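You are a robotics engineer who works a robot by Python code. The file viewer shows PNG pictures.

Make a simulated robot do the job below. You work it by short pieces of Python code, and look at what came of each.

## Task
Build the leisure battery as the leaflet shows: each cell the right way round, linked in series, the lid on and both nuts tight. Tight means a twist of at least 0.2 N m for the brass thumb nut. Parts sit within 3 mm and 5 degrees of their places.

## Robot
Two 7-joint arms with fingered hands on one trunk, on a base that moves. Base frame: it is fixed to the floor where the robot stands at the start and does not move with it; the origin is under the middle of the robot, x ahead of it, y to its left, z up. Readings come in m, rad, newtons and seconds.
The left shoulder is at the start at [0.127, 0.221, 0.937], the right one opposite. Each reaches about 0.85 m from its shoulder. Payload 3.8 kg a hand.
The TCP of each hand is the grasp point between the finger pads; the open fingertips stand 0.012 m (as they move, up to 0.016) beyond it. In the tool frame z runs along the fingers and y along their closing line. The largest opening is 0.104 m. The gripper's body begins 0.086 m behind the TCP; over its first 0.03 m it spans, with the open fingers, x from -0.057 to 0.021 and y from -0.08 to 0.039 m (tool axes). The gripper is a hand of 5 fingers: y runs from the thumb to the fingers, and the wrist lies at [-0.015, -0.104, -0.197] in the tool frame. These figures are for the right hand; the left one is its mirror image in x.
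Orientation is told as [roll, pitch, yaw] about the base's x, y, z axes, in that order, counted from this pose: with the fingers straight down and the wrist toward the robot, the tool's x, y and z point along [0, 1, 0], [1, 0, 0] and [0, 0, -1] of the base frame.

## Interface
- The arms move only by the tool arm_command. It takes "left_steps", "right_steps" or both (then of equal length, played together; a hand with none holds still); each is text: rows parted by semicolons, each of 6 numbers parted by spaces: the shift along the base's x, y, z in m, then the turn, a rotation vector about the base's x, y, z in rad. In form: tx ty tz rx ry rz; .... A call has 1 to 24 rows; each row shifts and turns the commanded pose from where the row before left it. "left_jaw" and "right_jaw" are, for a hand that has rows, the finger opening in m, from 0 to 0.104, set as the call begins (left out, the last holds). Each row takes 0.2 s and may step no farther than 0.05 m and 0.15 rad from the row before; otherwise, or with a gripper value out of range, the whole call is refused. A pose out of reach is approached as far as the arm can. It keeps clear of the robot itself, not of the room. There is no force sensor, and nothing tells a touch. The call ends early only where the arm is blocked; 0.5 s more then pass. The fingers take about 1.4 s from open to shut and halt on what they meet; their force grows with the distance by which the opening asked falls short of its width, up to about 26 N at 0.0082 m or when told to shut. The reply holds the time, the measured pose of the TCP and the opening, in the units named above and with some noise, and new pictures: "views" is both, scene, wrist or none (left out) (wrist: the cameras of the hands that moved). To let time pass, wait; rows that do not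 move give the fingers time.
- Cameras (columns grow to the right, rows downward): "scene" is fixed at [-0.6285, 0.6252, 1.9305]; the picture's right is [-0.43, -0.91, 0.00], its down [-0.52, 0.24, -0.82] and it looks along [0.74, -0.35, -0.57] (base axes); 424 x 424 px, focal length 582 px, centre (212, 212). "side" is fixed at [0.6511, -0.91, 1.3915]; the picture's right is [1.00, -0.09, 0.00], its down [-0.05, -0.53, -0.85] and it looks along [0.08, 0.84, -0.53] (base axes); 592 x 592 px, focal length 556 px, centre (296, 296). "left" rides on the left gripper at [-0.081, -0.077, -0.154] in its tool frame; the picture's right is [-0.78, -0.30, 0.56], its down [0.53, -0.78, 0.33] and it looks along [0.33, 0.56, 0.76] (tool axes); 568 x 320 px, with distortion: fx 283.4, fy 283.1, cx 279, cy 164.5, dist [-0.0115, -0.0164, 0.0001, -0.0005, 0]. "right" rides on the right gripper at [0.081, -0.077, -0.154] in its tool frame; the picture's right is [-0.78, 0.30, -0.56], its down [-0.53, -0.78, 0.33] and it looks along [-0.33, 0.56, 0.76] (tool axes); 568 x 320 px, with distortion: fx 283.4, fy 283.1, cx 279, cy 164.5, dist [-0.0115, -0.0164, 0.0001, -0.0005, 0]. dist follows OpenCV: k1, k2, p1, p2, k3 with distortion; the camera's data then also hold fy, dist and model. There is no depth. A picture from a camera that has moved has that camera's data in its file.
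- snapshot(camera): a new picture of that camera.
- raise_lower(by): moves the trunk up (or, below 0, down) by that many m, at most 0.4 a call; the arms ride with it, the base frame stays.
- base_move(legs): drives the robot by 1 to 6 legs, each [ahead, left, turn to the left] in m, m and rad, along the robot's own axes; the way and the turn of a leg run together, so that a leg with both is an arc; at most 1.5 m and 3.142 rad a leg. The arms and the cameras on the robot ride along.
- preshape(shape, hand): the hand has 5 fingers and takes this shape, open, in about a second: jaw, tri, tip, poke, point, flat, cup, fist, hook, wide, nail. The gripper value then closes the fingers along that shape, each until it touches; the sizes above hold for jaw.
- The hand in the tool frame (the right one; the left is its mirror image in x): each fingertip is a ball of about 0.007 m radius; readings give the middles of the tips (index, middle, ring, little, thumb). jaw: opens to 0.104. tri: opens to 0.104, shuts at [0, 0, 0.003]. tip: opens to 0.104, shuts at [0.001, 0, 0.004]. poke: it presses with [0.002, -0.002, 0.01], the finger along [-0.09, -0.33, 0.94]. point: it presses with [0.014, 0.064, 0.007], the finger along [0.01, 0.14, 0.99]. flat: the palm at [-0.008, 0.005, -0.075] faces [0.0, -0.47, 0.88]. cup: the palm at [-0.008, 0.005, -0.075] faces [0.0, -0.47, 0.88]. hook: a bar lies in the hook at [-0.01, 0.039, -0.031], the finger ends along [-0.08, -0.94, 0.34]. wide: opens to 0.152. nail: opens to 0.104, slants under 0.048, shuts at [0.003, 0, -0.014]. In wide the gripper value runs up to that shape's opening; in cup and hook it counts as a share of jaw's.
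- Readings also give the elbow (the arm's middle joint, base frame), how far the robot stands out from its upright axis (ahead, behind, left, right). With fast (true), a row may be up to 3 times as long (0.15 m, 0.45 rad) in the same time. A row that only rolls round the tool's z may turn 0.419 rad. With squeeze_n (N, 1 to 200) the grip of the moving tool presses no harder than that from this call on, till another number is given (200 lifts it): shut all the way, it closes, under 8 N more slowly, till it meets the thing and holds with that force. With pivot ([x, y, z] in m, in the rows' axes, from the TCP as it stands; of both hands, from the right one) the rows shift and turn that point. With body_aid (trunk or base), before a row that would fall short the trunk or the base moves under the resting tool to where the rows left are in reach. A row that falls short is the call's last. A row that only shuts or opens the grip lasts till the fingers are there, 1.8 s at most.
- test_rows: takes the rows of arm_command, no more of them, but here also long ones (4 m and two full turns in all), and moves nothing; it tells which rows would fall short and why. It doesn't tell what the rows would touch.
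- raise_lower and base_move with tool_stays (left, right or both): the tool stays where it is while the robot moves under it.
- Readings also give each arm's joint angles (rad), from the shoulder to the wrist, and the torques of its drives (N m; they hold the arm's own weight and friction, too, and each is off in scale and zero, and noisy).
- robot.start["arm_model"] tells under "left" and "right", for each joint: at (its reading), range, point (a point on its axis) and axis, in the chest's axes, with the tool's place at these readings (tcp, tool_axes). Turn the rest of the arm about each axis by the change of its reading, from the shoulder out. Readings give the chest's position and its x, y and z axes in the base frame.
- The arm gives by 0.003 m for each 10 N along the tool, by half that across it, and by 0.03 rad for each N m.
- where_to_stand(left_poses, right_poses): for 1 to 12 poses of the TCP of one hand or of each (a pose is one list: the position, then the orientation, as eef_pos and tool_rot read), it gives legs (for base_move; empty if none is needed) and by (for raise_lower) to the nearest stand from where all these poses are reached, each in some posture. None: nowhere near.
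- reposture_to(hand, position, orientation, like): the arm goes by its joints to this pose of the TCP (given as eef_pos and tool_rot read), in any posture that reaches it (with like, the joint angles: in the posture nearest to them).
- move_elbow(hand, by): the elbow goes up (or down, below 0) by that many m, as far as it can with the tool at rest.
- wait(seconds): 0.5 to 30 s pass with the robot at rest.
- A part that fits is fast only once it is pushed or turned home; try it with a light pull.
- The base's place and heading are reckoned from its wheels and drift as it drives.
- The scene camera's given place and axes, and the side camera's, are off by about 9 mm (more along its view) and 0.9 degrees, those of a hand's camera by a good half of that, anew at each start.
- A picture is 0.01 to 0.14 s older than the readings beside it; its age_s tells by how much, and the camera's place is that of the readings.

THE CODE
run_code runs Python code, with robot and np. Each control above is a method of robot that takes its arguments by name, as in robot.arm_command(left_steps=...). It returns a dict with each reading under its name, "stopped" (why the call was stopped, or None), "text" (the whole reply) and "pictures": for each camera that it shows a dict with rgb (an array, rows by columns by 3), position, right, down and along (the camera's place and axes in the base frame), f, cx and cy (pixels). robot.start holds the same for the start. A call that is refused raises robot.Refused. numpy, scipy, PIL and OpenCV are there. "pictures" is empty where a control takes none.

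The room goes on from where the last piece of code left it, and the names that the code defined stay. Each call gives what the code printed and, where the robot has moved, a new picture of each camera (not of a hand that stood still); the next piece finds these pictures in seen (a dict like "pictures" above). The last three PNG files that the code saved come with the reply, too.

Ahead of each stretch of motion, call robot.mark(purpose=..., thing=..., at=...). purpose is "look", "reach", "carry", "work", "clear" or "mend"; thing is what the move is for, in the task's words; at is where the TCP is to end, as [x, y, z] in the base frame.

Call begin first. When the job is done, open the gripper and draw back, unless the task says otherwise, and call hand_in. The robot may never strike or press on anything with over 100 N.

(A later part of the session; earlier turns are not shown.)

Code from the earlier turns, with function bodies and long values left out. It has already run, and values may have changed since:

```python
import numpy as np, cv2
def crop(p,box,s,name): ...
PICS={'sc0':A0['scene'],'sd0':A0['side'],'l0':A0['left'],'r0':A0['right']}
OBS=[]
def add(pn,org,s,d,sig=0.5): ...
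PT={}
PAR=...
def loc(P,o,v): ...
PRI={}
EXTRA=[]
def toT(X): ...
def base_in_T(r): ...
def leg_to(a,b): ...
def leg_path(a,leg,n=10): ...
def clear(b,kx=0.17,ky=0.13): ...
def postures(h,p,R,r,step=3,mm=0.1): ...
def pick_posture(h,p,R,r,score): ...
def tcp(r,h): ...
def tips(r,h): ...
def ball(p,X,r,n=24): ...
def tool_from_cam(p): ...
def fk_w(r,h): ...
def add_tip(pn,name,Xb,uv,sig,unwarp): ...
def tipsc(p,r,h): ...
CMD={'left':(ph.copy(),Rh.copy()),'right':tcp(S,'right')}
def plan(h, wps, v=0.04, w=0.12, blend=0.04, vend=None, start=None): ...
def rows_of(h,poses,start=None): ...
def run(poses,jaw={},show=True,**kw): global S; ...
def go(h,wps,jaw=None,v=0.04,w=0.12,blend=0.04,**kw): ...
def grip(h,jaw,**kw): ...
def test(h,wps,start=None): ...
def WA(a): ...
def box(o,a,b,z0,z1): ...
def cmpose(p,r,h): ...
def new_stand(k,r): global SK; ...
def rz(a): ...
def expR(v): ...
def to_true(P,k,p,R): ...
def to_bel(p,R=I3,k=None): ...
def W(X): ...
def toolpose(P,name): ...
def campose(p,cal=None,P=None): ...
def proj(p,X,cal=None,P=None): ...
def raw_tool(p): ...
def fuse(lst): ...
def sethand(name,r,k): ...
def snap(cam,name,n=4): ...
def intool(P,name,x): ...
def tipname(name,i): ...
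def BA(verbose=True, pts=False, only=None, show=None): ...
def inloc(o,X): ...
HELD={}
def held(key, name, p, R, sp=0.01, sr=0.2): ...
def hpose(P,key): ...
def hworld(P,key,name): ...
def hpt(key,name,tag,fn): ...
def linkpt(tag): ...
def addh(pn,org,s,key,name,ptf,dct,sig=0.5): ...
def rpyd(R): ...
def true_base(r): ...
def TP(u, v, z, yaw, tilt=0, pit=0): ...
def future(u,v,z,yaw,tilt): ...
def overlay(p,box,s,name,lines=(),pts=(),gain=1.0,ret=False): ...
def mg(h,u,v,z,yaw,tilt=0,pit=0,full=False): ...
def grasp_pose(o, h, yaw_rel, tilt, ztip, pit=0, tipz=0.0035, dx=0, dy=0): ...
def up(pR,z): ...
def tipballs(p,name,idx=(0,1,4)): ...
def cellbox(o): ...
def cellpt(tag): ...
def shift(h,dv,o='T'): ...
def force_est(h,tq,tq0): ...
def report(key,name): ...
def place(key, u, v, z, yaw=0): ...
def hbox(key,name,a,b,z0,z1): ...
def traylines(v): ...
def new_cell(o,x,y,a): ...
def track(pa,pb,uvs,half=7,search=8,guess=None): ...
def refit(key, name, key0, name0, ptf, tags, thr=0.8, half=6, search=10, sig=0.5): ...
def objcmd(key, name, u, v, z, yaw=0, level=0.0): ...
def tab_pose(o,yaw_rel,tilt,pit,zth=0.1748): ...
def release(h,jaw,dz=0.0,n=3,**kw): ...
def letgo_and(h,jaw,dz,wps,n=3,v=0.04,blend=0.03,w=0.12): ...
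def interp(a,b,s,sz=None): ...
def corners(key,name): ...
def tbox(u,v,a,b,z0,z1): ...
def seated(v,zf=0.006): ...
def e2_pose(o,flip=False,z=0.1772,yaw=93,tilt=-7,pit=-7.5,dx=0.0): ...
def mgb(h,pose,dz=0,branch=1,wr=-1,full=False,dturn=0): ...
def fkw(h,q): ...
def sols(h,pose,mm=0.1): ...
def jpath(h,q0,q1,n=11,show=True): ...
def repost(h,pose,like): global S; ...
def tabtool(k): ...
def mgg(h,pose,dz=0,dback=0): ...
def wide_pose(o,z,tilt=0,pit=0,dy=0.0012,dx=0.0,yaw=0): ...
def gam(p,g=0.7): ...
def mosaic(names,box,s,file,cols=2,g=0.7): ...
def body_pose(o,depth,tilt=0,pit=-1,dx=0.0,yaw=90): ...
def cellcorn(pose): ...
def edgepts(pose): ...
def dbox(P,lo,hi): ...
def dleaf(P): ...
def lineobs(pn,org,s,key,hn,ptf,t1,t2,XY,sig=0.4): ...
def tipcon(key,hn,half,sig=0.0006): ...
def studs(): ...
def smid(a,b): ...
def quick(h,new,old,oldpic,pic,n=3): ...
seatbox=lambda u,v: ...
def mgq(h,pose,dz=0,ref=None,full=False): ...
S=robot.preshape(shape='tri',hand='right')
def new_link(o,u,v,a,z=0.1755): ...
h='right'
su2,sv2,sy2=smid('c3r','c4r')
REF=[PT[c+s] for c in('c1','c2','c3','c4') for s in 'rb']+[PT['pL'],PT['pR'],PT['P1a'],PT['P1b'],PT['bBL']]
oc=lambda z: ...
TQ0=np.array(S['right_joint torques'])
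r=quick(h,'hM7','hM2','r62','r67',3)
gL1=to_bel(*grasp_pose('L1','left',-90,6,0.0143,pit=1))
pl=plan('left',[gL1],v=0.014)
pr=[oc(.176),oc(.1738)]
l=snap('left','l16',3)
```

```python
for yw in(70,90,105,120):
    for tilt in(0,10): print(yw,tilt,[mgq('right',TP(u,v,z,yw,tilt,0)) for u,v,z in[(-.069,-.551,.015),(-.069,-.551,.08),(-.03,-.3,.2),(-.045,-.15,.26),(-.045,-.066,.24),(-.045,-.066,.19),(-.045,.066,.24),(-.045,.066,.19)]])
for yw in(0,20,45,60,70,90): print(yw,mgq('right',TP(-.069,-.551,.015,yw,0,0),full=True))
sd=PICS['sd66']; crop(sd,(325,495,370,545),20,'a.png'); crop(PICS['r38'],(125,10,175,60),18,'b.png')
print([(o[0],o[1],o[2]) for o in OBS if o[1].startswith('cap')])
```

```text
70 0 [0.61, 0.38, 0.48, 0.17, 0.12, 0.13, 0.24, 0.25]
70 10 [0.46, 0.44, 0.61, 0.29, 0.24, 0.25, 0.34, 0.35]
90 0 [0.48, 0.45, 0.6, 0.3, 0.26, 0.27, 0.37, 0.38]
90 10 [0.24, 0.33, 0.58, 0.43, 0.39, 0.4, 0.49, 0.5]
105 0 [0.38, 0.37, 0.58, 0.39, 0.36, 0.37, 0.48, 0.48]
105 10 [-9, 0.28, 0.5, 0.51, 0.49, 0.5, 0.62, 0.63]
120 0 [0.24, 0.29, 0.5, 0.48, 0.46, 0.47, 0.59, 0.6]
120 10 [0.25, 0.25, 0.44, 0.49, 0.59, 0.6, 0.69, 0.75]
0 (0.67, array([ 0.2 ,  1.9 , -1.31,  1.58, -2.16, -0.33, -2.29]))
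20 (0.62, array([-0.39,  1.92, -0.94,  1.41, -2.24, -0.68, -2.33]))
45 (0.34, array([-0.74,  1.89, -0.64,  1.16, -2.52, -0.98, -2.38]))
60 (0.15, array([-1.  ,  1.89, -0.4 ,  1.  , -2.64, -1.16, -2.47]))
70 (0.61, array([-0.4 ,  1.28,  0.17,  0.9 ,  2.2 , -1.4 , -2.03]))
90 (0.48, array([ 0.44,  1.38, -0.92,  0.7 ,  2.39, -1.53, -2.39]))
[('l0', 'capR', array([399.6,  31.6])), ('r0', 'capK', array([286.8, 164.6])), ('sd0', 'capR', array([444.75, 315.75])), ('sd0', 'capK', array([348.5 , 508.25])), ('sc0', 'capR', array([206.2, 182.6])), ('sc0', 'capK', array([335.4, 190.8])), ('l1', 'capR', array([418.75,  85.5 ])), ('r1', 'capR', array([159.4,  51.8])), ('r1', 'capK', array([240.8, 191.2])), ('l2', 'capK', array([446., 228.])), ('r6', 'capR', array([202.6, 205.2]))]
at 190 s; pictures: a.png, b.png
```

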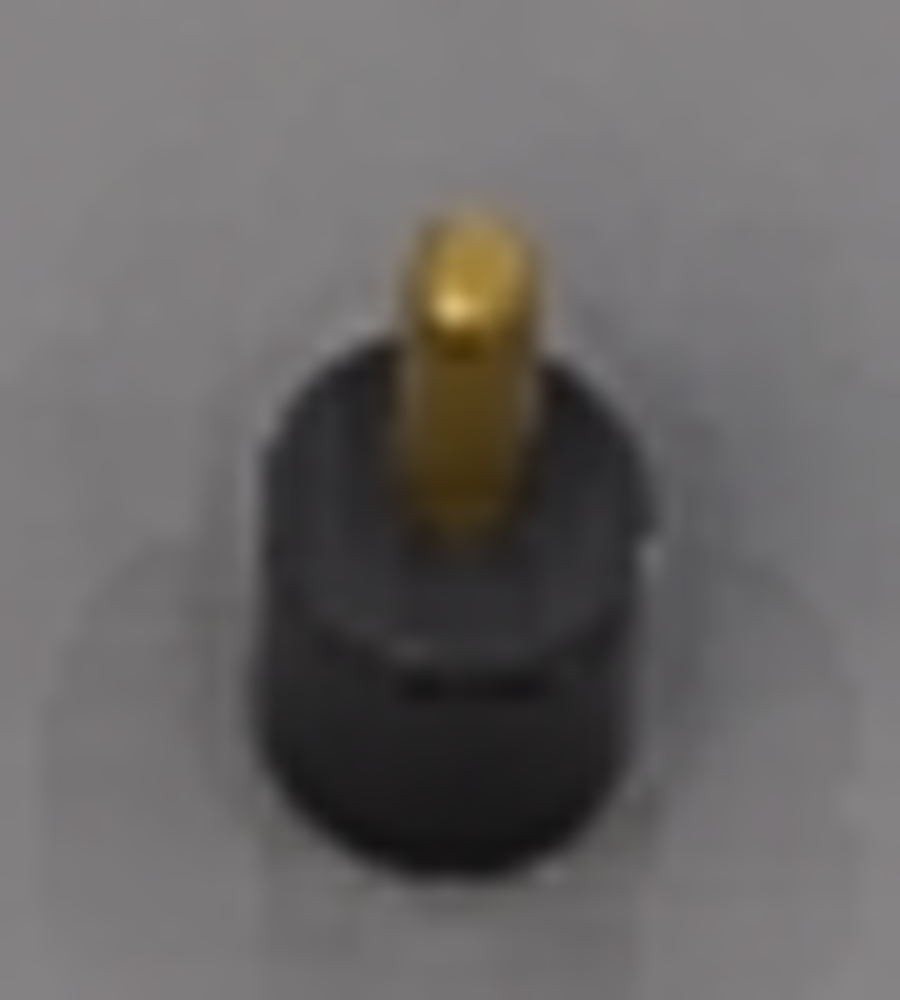

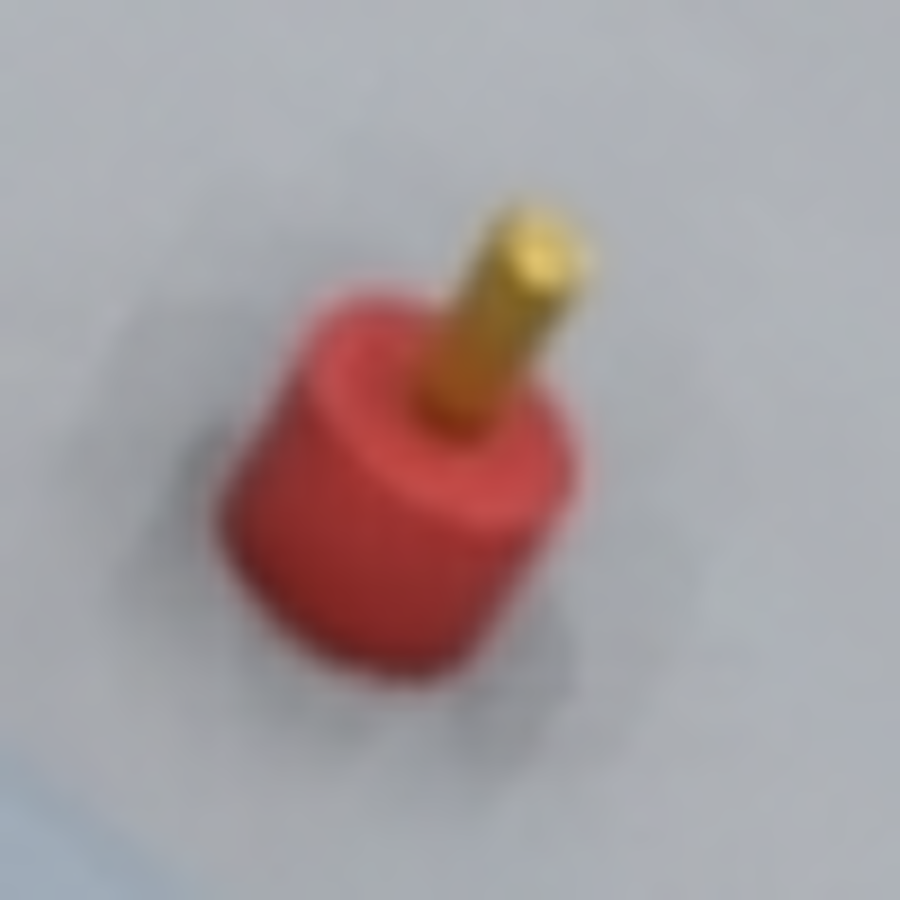

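```python
held('hN','l16',loc(PAR,'L1',[-0.0004,0.0005,0]),rz(PAR['L1_a']))
su3,sv3,sy3=smid('c2b','c3b'); print(su3,sv3,sy3)
hl=place('hN',su3,sv3,.23,sy3)
a=shift('left',[0,0.001,0.001],'L1')
wl=[(up(a,.055)[0]+rz(PAR['T_a'])@[.012,-.003,0],a[1]),TP(-.03,.225,.17,-14,6,1),TP(-.005,.17,.26,-10,6,1),TP(-.025,.06,.262,-3,6,1),hl]
pl=[a]*5+plan('left',wl,v=0.04,blend=0.03,start=a)
b=up(CMD['right'],.002); cK=toT(PT['capK'])
hK=TP(cK[0],cK[1],.075,80,0,-1)
wr=[up(b,.07),TP(.05,-.17,.26,25,-3,-1),TP(-.025,-.42,.19,62,0,-1),hK]
pr=[b]*2+plan('right',wr,v=0.046,w=0.14,blend=0.03,start=b)
print(len(pr),len(pl)); n=max(len(pr),len(pl)); pl+=[pl[-1]]*(n-len(pl)); pr+=[pr[-1]]*(n-len(pr))
t=robot.test_rows(right_steps='; '.join(rows_of('right',pr)),left_steps='; '.join(rows_of('left',pl)))['text']; print(t)
if 'every row' in t and n<=24:
    robot.mark(purpose='carry',thing='link for the front studs of cells 2 and 3 (left hand); the right lets go and goes on to the black terminal cap',at=[float(x) for x in hl[0]])
    run({'right':pr,'left':pl},{'right':0.04,'left':0.0},squeeze_n=16)
    r=snap('right','r68',4); l=snap('left','l17',4); sd=snap('side','sd67',6)
    crop(l,(200,0,568,320),3.7,'a.png'); crop(sd,(180,160,300,280),10,'b.png'); crop(l,(240,155,360,265),10,'c.png')
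```

```text
-0.045108910900356715 0.0009423105795606478 89.36590205900018
19 19
every row is in reach
left fingertips at the last pose, as now bent (base frame): [[0.596, 0.032, 1.021], [0.59, 0.048, 1.023], [0.556, 0.045, 1.084], [0.551, 0.054, 1.093], [0.542, 0.02, 1.024]]
right fingertips at the last pose, as now bent (base frame): [[0.736, -0.48, 0.852], [0.751, -0.476, 0.852], [0.773, -0.492, 0.922], [0.785, -0.491, 0.927], [0.75, -0.508, 0.852]]
right t 194.6 err mm [-0.  -1.4  0.2] rot [ 0.001  0.002 -0.   ] w 0.0396 q [1.215, 1.625, -1.758, 0.949, 2.58, -1.447, -2.21] elb [0.501, -0.4962, 1.1941] tq [3.86, 5.67, 7.27, -2.11, 0.9, -0.34, -0.01]
left t 194.6 err mm [ 1.1 -0.  -1.9] rot [-0.002  0.007 -0.   ] w 0.0162 q [1.73, 0.166, -1.557, 2.011, 1.033, -1.719, 1.604] elb [0.3673, 0.2955, 1.2292] tq [18.63, 1.86, 5.83, -0.09, -0.82, 0.02, -0.11]
at 195 s; pictures: scene, right, left, side, a.png, b.png, c.png
```

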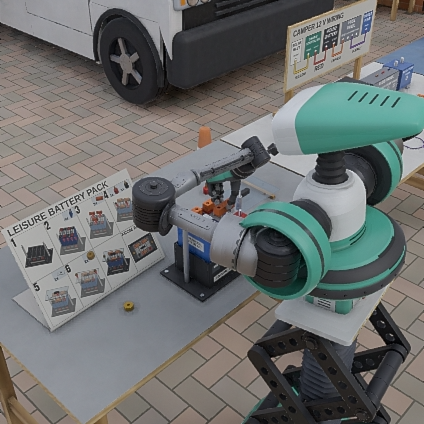

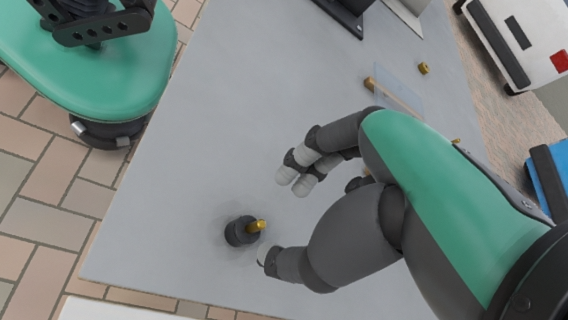

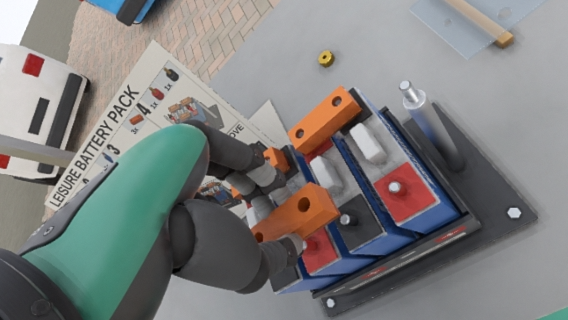

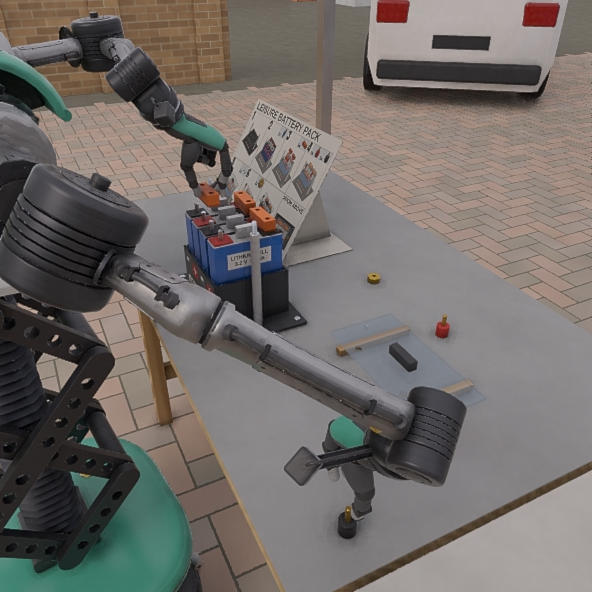

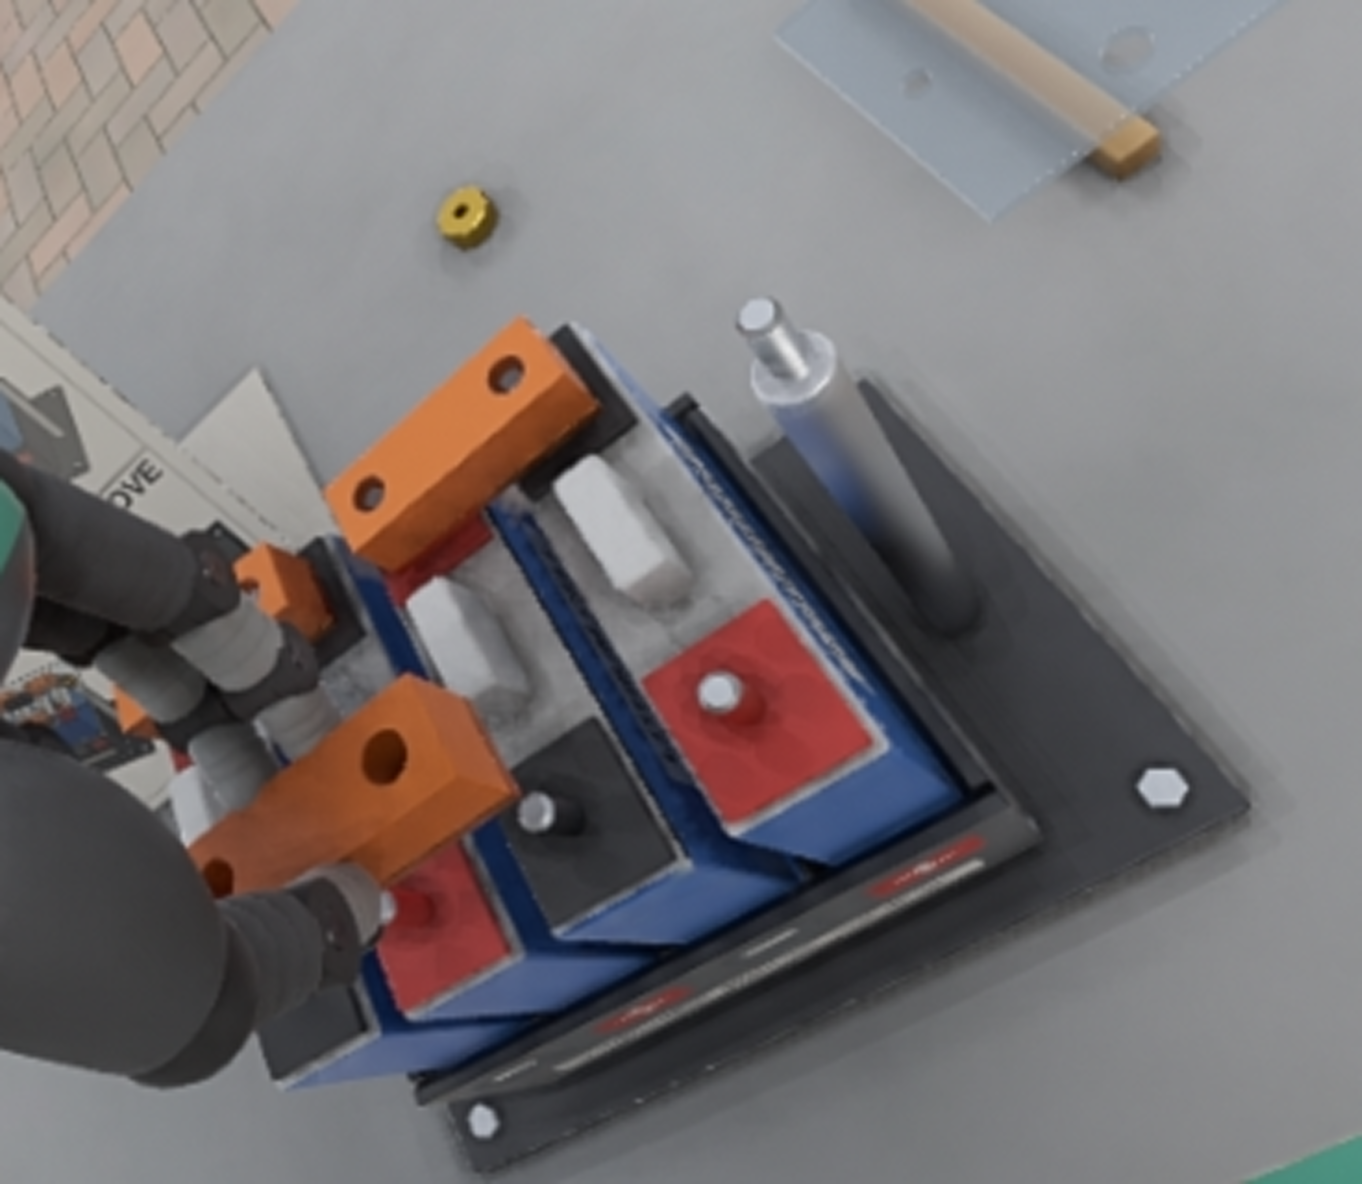

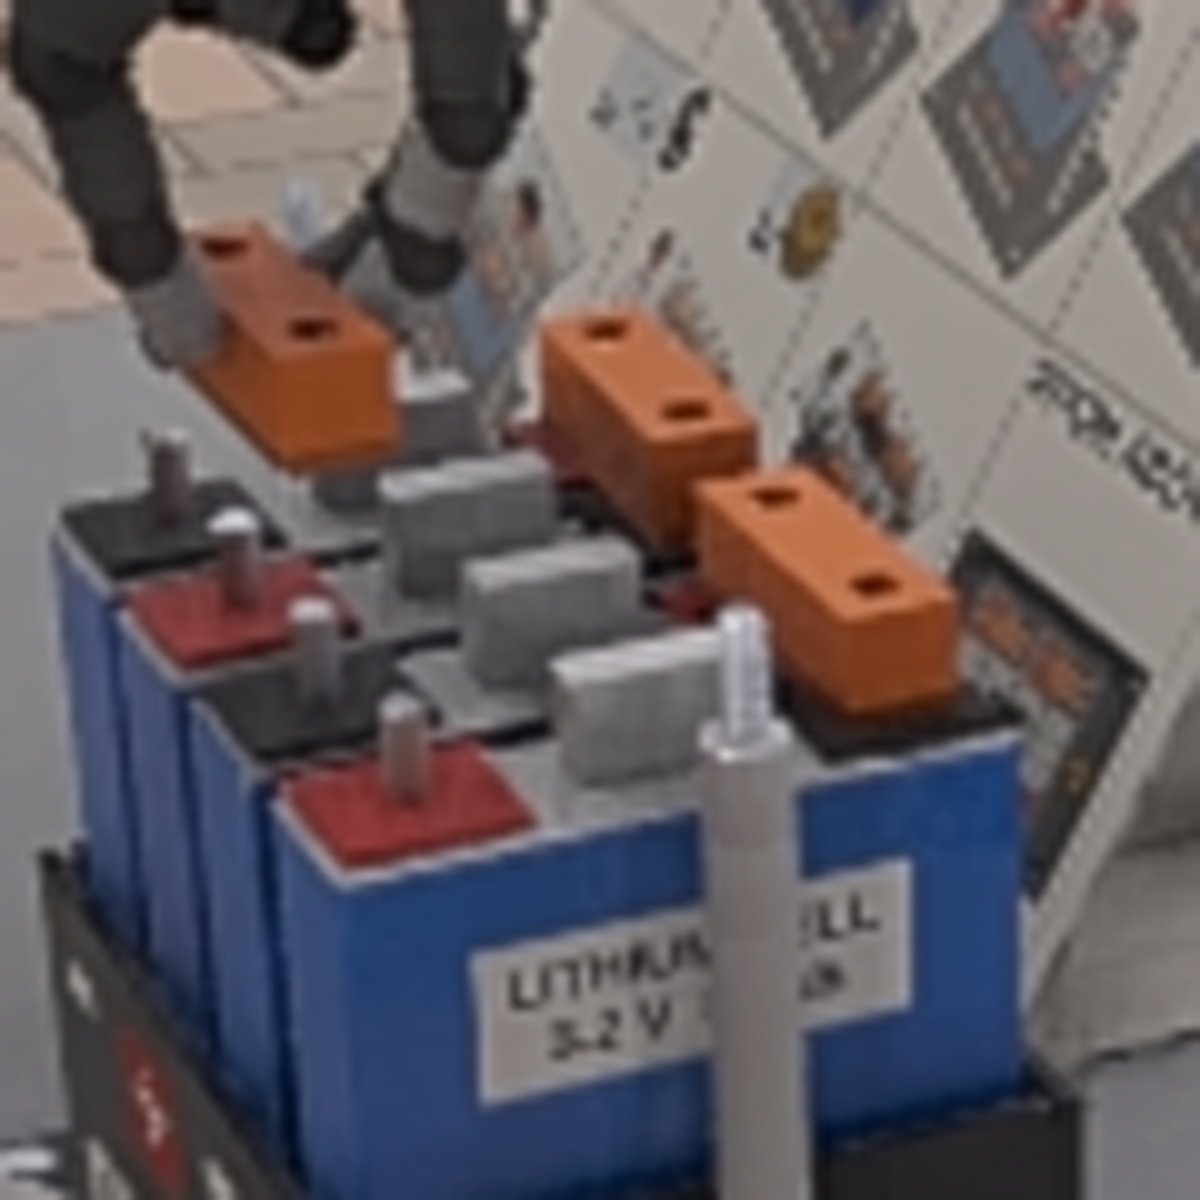

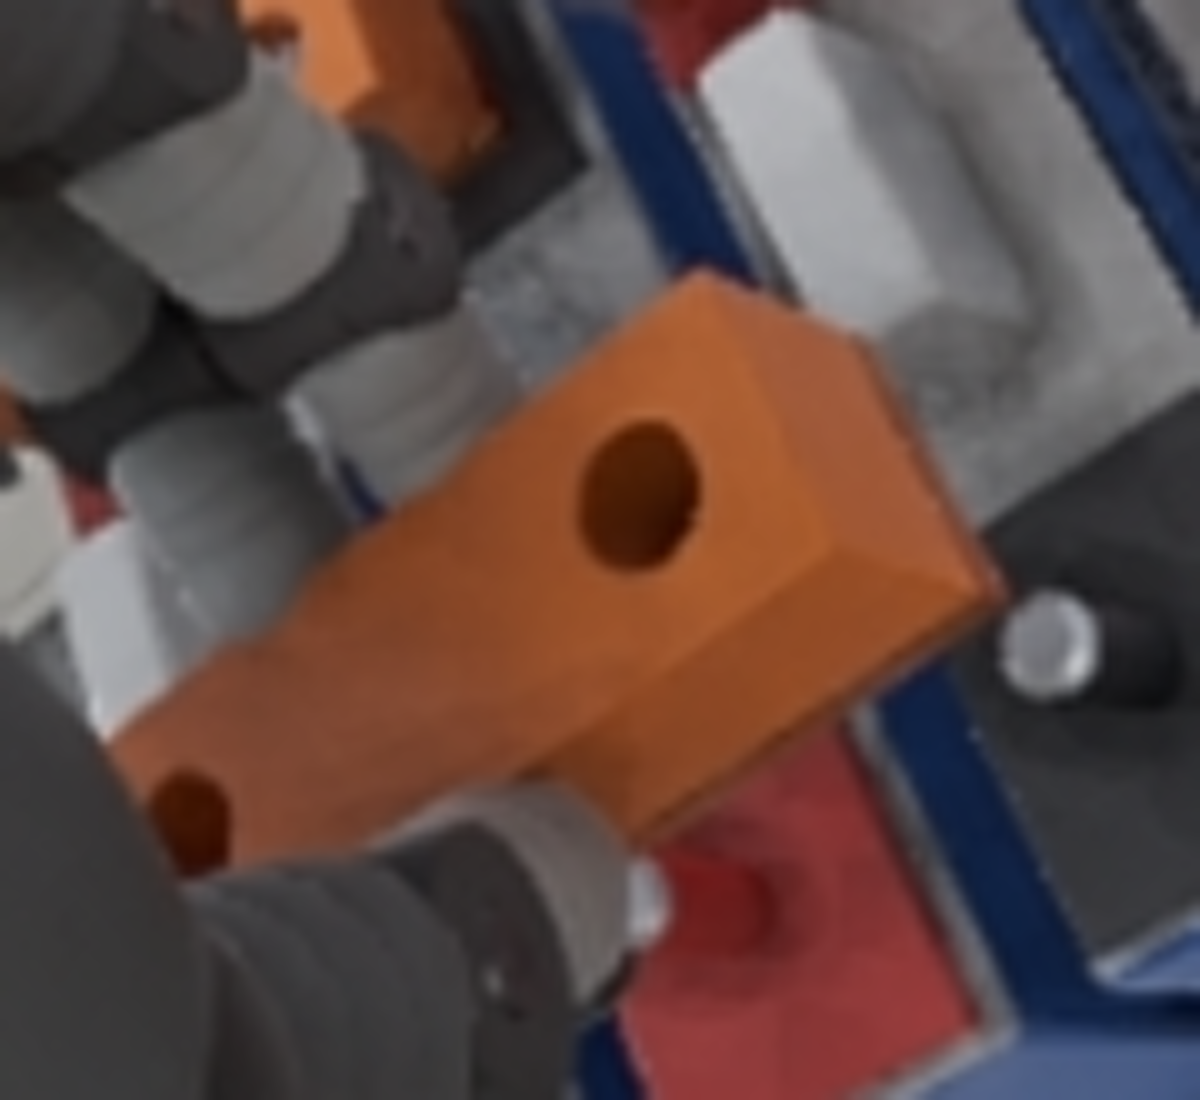

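```python
new_link('P2',su2,sv2,sy2,0.1765)
add('l17',(240,155),10,{'c3b':(1050,645)},0.25); add('l17',(240,155),10,{'c2b':(628,900)},0.5)
add('l17',(200,0),3.7,{'c4b':(719,692),'pR':(759,314),'bFR':(1162,788),'bFL':(483,1121),'P2a':(368,494),'P2b':(506,374)},0.35)
add('sd67',(180,160),10,{'c1b':(170,441),'c2b':(234,521),'c3b':(313,611),'c4b':(402,707),'P1a':(605,329),'P1b':(686,408),'P2a':(775,494),'P2b':(872,582),'pR':(742,616),'pL':(301,187)},0.3)
HELD['hN1']=hpose(PAR,'hN')
for i in range(6): PAR['hN1@%d'%i]=0.; PRI['hN1@%d'%i]=(0,.003 if i<3 else .05)
addh('l17',(240,155),10,'hN1','l17',linkpt,{'tmm':(703,266),'tmp':(835,549),'omp':(1007,594),'omm':(868,339),'a':(187,824)},0.45); addh('l17',(240,155),10,'hN1','l17',linkpt,{'b':(639,495)},0.25)
addh('sd67',(180,160),10,'hN1','l17',linkpt,{'a':(224,245),'b':(312,327)},0.3); addh('sd67',(180,160),10,'hN1','l17',linkpt,{'tmp':(280,356),'tmm':(391,338),'omp':(286,472),'omm':(397,452)},0.6)
EXTRA[:]=[]
lineobs('l17',(240,155),10,'hN1','l17',linkpt,'tmm','tpm',(110,742)); lineobs('l17',(240,155),10,'hN1','l17',linkpt,'omp','opp',(640,840)); tipcon('hN1','l17',0,0.0008)
BA(only=['l17','sd67','r61','l9','r58'],show=['hN1@','c1_','c2_','c3_','c4_','P2_','P1_','zf']); report('hN1','l17'); studs(); EXTRA[:]=[]
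overlay(l,(240,155,360,265),10,'a.png',hbox('hN1','l17',PAR['ll'],PAR['lw'],0,PAR['lh']),[PT['c2b'],PT['c3b']])
```

```text
zf 0.0074(0.0003); c1_x 0.5857(0.0003); c1_y 0.1044(0.0005); c1_a 20.67deg(0.47); c2_x 0.6020(0.0002); c2_y 0.0632(0.0003); c2_a 21.84deg(0.17); c3_x 0.6178(0.0002); c3_y 0.0223(0.0003); c3_a 21.40deg(0.16); c4_x 0.6350(0.0002); c4_y -0.0188(0.0003); c4_a 21.33deg(0.23); P1_x 0.6357(0.0002); P1_y 0.0998(0.0003); P1_a 110.18deg(0.33); P1_z 0.1770(0.0004); P2_x 0.6673(0.0003); P2_y 0.0175(0.0004); P2_a 112.50deg(0.65); P2_z 0.1771(0.0004); hN1@0 0.0004(0.0003); hN1@1 -0.0017(0.0003); hN1@2 -0.0040(0.0005); hN1@3 0.0271(0.0107); hN1@4 0.0098(0.0081); hN1@5 0.0408(0.0066)
res sd67 c1b [-0.8672 -0.3536]
rms 0.80207657923165
obj in T [-0.0428  0.0001  0.2244] rpy in T [ 1.8904  0.4528 91.6687]
tips in obj
 [[-0.0085 -0.0136  0.0161]
 [ 0.0077 -0.015   0.0185]
 [-0.0009  0.0166  0.0179]]
c1 front [-0.0452  0.0677  0.1916] back [0.045  0.0662 0.1916]
c2 front [-0.0452  0.0224  0.1916] back [0.045  0.0228 0.1916]
c3 front [-0.0455 -0.021   0.1916] back [ 0.0447 -0.0213  0.1916]
c4 front [-0.0447 -0.0656  0.1916] back [ 0.0455 -0.066   0.1916]
at 195 s; pictures: a.png
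```

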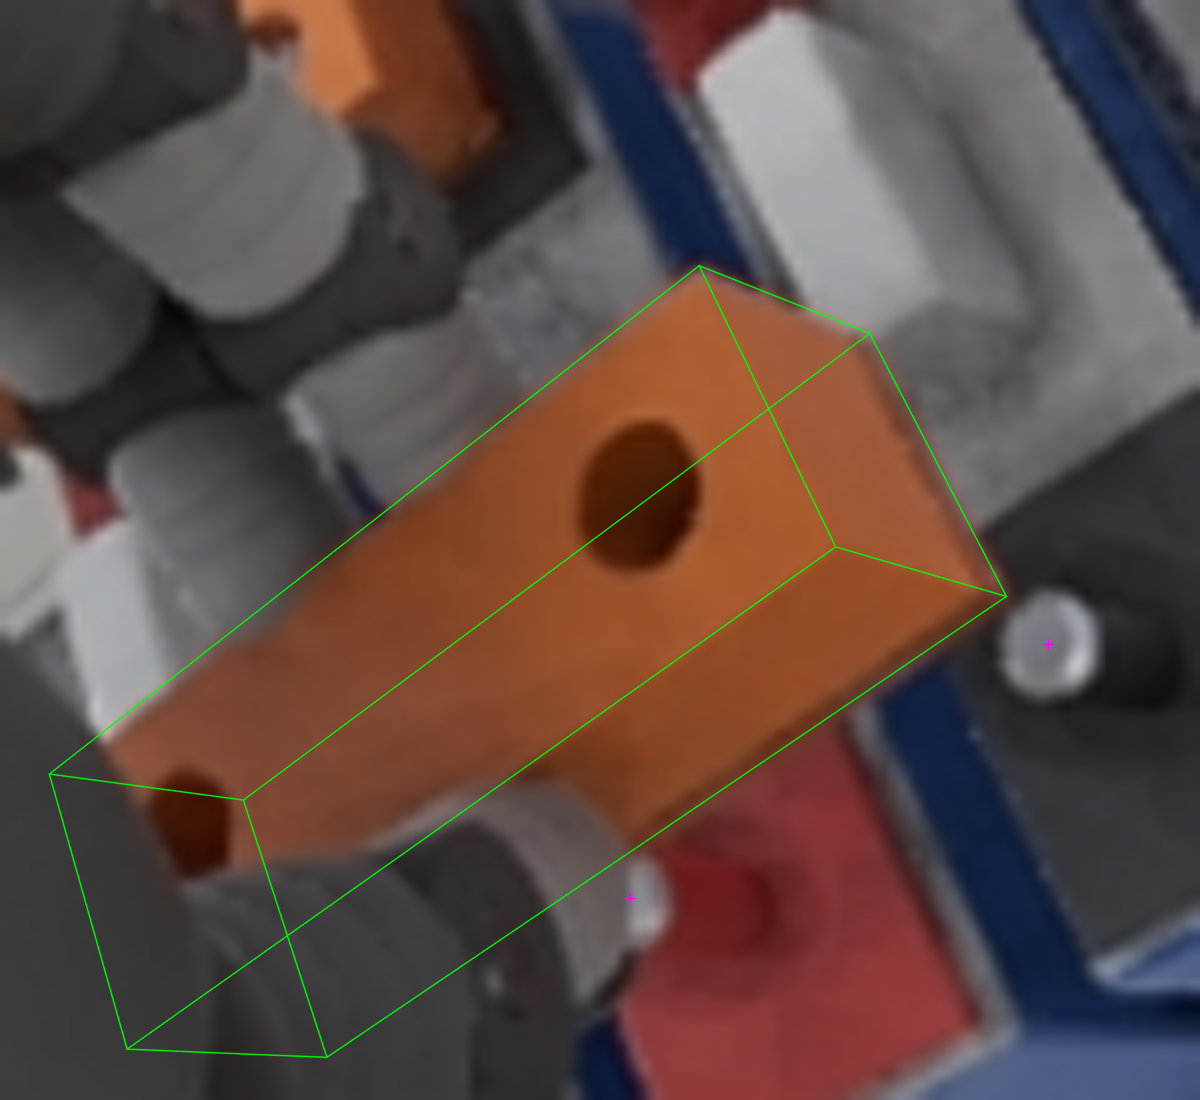

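```python
h='left'
su3,sv3,sy3=smid('c2b','c3b'); print(su3,sv3,sy3)
tg=objcmd('hN1','l17',su3,sv3,0.1965,yaw=sy3,level=0.9)
go(h,[tg],v=0.014)
l=quick(h,'hN2','hN1','l17','l18',4); sd=snap('side','sd68',6); report('hN2','l18')
REF=[PT[c+s] for c in('c1','c2','c3','c4') for s in 'b']+[PT[n] for n in('pL','pR','P1a','P1b','P2a','P2b','bBL','bFL','bFR')]
overlay(l,(240,50,540,320),4.5,'a.png',hbox('hN2','l18',PAR['ll'],PAR['lw'],0,PAR['lh']),REF)
overlay(sd,(185,180,245,245),16,'b.png',hbox('hN2','l18',PAR['ll'],PAR['lw'],0,PAR['lh']),REF)
```

```text
-0.045372163147905806 0.0006935604693192928 89.577763000531
left t 195.9 err mm [ 1.4  0.3 -1.3] rot [-0.002  0.001  0.001] w 0.0162 q [1.696, 0.171, -1.623, 2.051, 0.941, -1.684, 1.628] elb [0.3651, 0.2982, 1.2132] tq [18.08, 1.21, 5.57, 0.21, -0.84, -0.25, -0.09]
obj in T [-0.0453  0.0013  0.197 ] rpy in T [-0.0895  0.1407 89.6843]
tips in obj
 [[-0.0085 -0.0136  0.0161]
 [ 0.0077 -0.015   0.0185]
 [ 0.0005  0.0161  0.0184]]
at 196 s; pictures: scene, left, side, a.png, b.png
```

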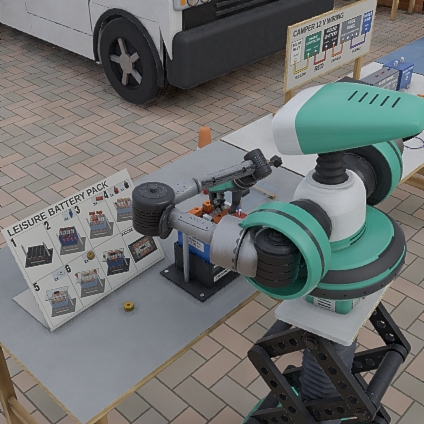

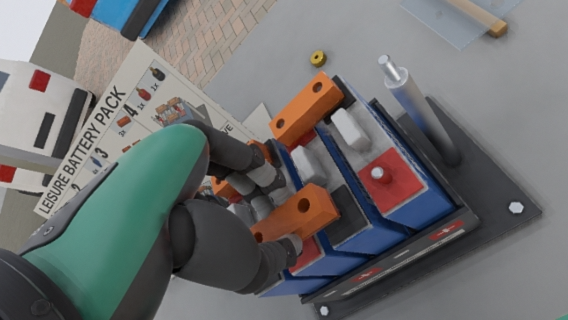

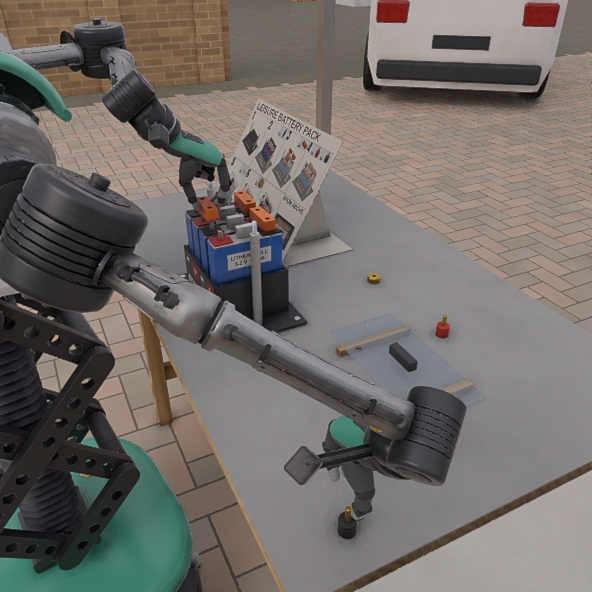

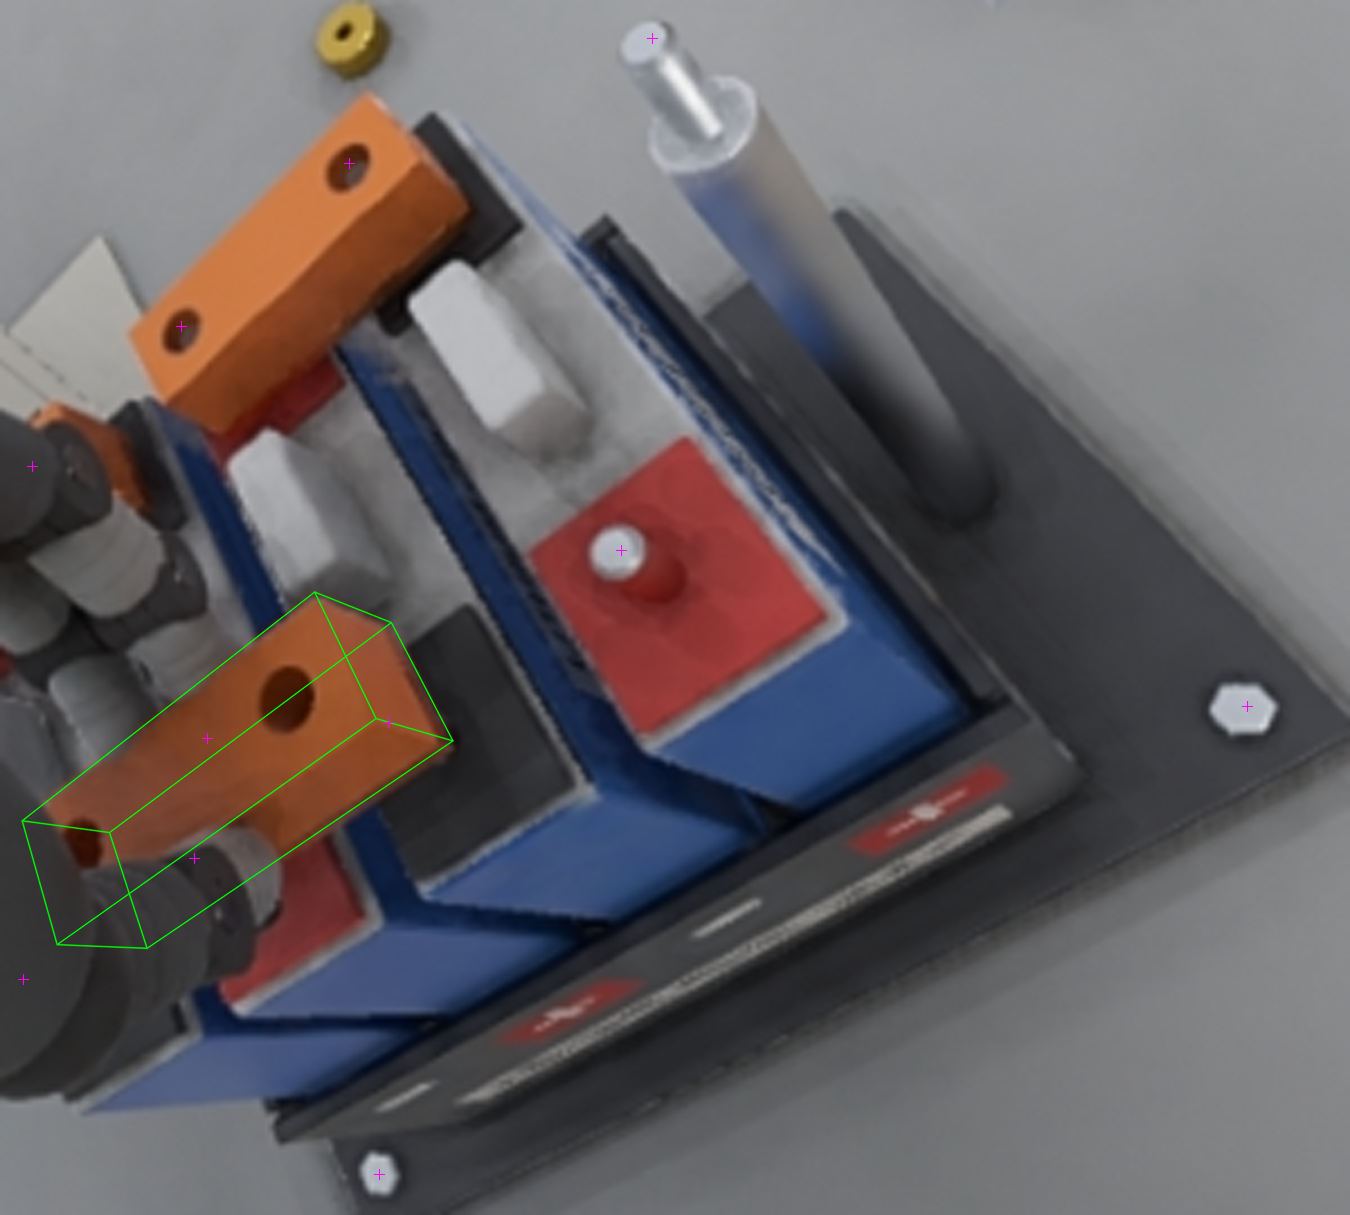

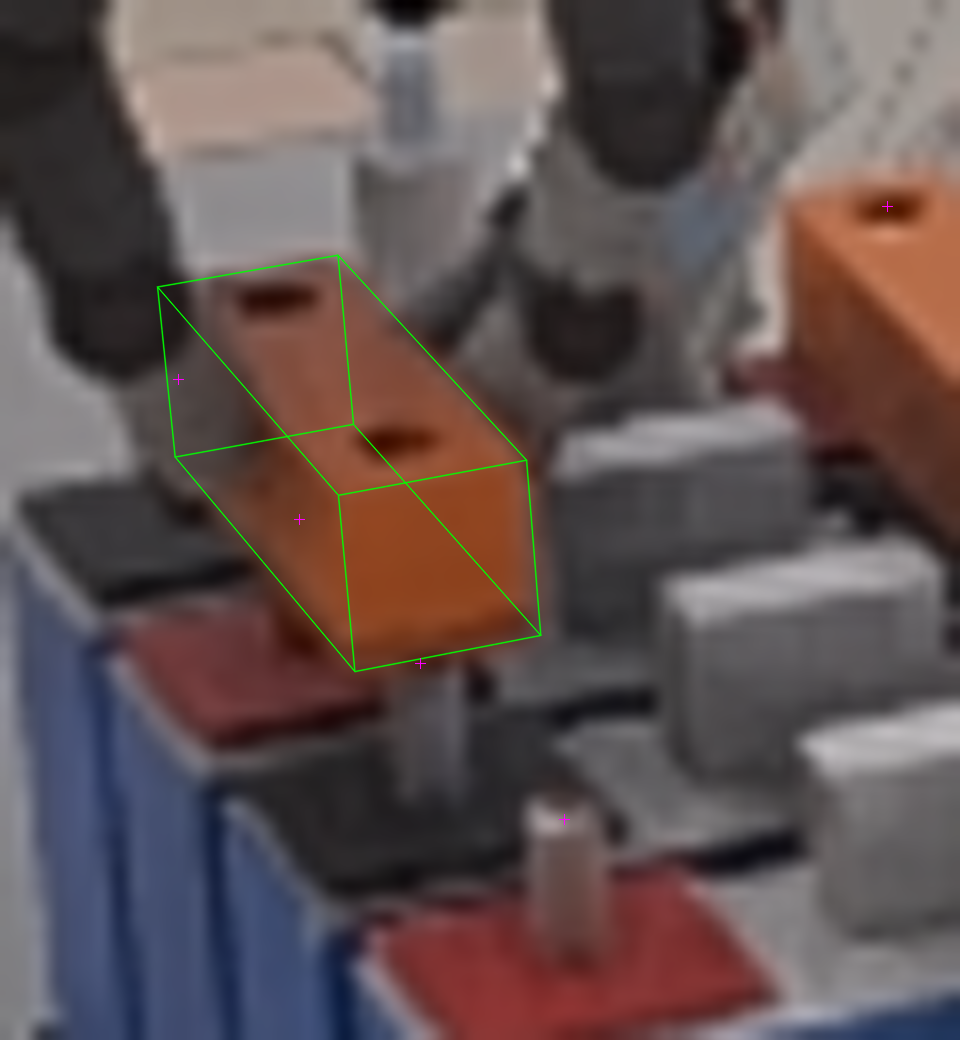

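```python
import inspect
print(su3,sv3,sy3)
print({k:(v if np.size(v)<10 else '...') for k,v in S.items() if k not in ('text','pictures')})
```

```text
-0.045372163147905806 0.0006935604693192928 89.577763000531
{'stopped': None, 'time': 195.9, 'left_eef_pos': [0.5659, 0.0291, 0.9987], 'left_tool_rot': [0.115, -0.012, 0.337], 'left_width': 0.0162, 'left_shape': 'tri', 'left_fingertips': '...', 'left_joint angles': [1.696, 0.171, -1.623, 2.051, 0.941, -1.684, 1.628], 'left_joint torques': [18.08, 1.21, 5.57, 0.21, -0.84, -0.25, -0.09], 'left_elbow': [0.3651, 0.2982, 1.2132], 'right_eef_pos': [0.7476, -0.4946, 0.8561], 'right_tool_rot': [0.002, -0.017, 1.775], 'right_width': 0.0396, 'right_shape': 'tri', 'right_fingertips': '...', 'right_joint angles': [1.216, 1.627, -1.756, 0.955, 2.578, -1.445, -2.206], 'right_joint torques': [3.68, 5.53, 7.07, -2.52, 0.95, -0.45, -0.06], 'right_elbow': [0.5022, -0.4986, 1.194], "left joints allow a turn about the tool's z of": [4.189, -1.745], 'trunk travel left (down, up)': [-0.281, 0.176], 'robot x, y, heading': [0.2041, -0.0783, 0.527], 'stands out': [0.418, 0.369, 0.342, 0.804], 'chest position': [0.2012, -0.0788, 1.2068], 'chest axes': [[0.8592, 0.5046, -0.0844], [-0.5063, 0.8623, 0.0003], [0.0729, 0.0425, 0.9964]]}
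at 196 s; pictures: none, as the robot has not moved
```

```python
crop(PICS['l18'],(0,0,568,320),2,'a.png'); crop(PICS['r68'],(0,0,568,320),2,'b.png'); crop(PICS['sd68'],(0,0,592,592),2,'c.png')
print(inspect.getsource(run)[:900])
```

```text
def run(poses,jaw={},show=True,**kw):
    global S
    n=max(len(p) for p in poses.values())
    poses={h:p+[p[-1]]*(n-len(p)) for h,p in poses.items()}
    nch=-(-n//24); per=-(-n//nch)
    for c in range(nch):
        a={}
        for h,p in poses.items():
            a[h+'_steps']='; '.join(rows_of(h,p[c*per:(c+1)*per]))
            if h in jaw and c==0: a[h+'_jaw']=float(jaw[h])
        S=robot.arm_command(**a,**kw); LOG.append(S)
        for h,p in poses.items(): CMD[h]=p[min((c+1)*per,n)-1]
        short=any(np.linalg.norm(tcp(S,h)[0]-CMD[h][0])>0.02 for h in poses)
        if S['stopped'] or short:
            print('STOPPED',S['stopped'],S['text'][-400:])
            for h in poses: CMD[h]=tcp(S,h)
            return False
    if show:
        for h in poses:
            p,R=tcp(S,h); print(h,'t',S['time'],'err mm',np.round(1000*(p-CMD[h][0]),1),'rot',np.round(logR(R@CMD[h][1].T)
at 196 s; pictures: a.png, b.png, c.png
```

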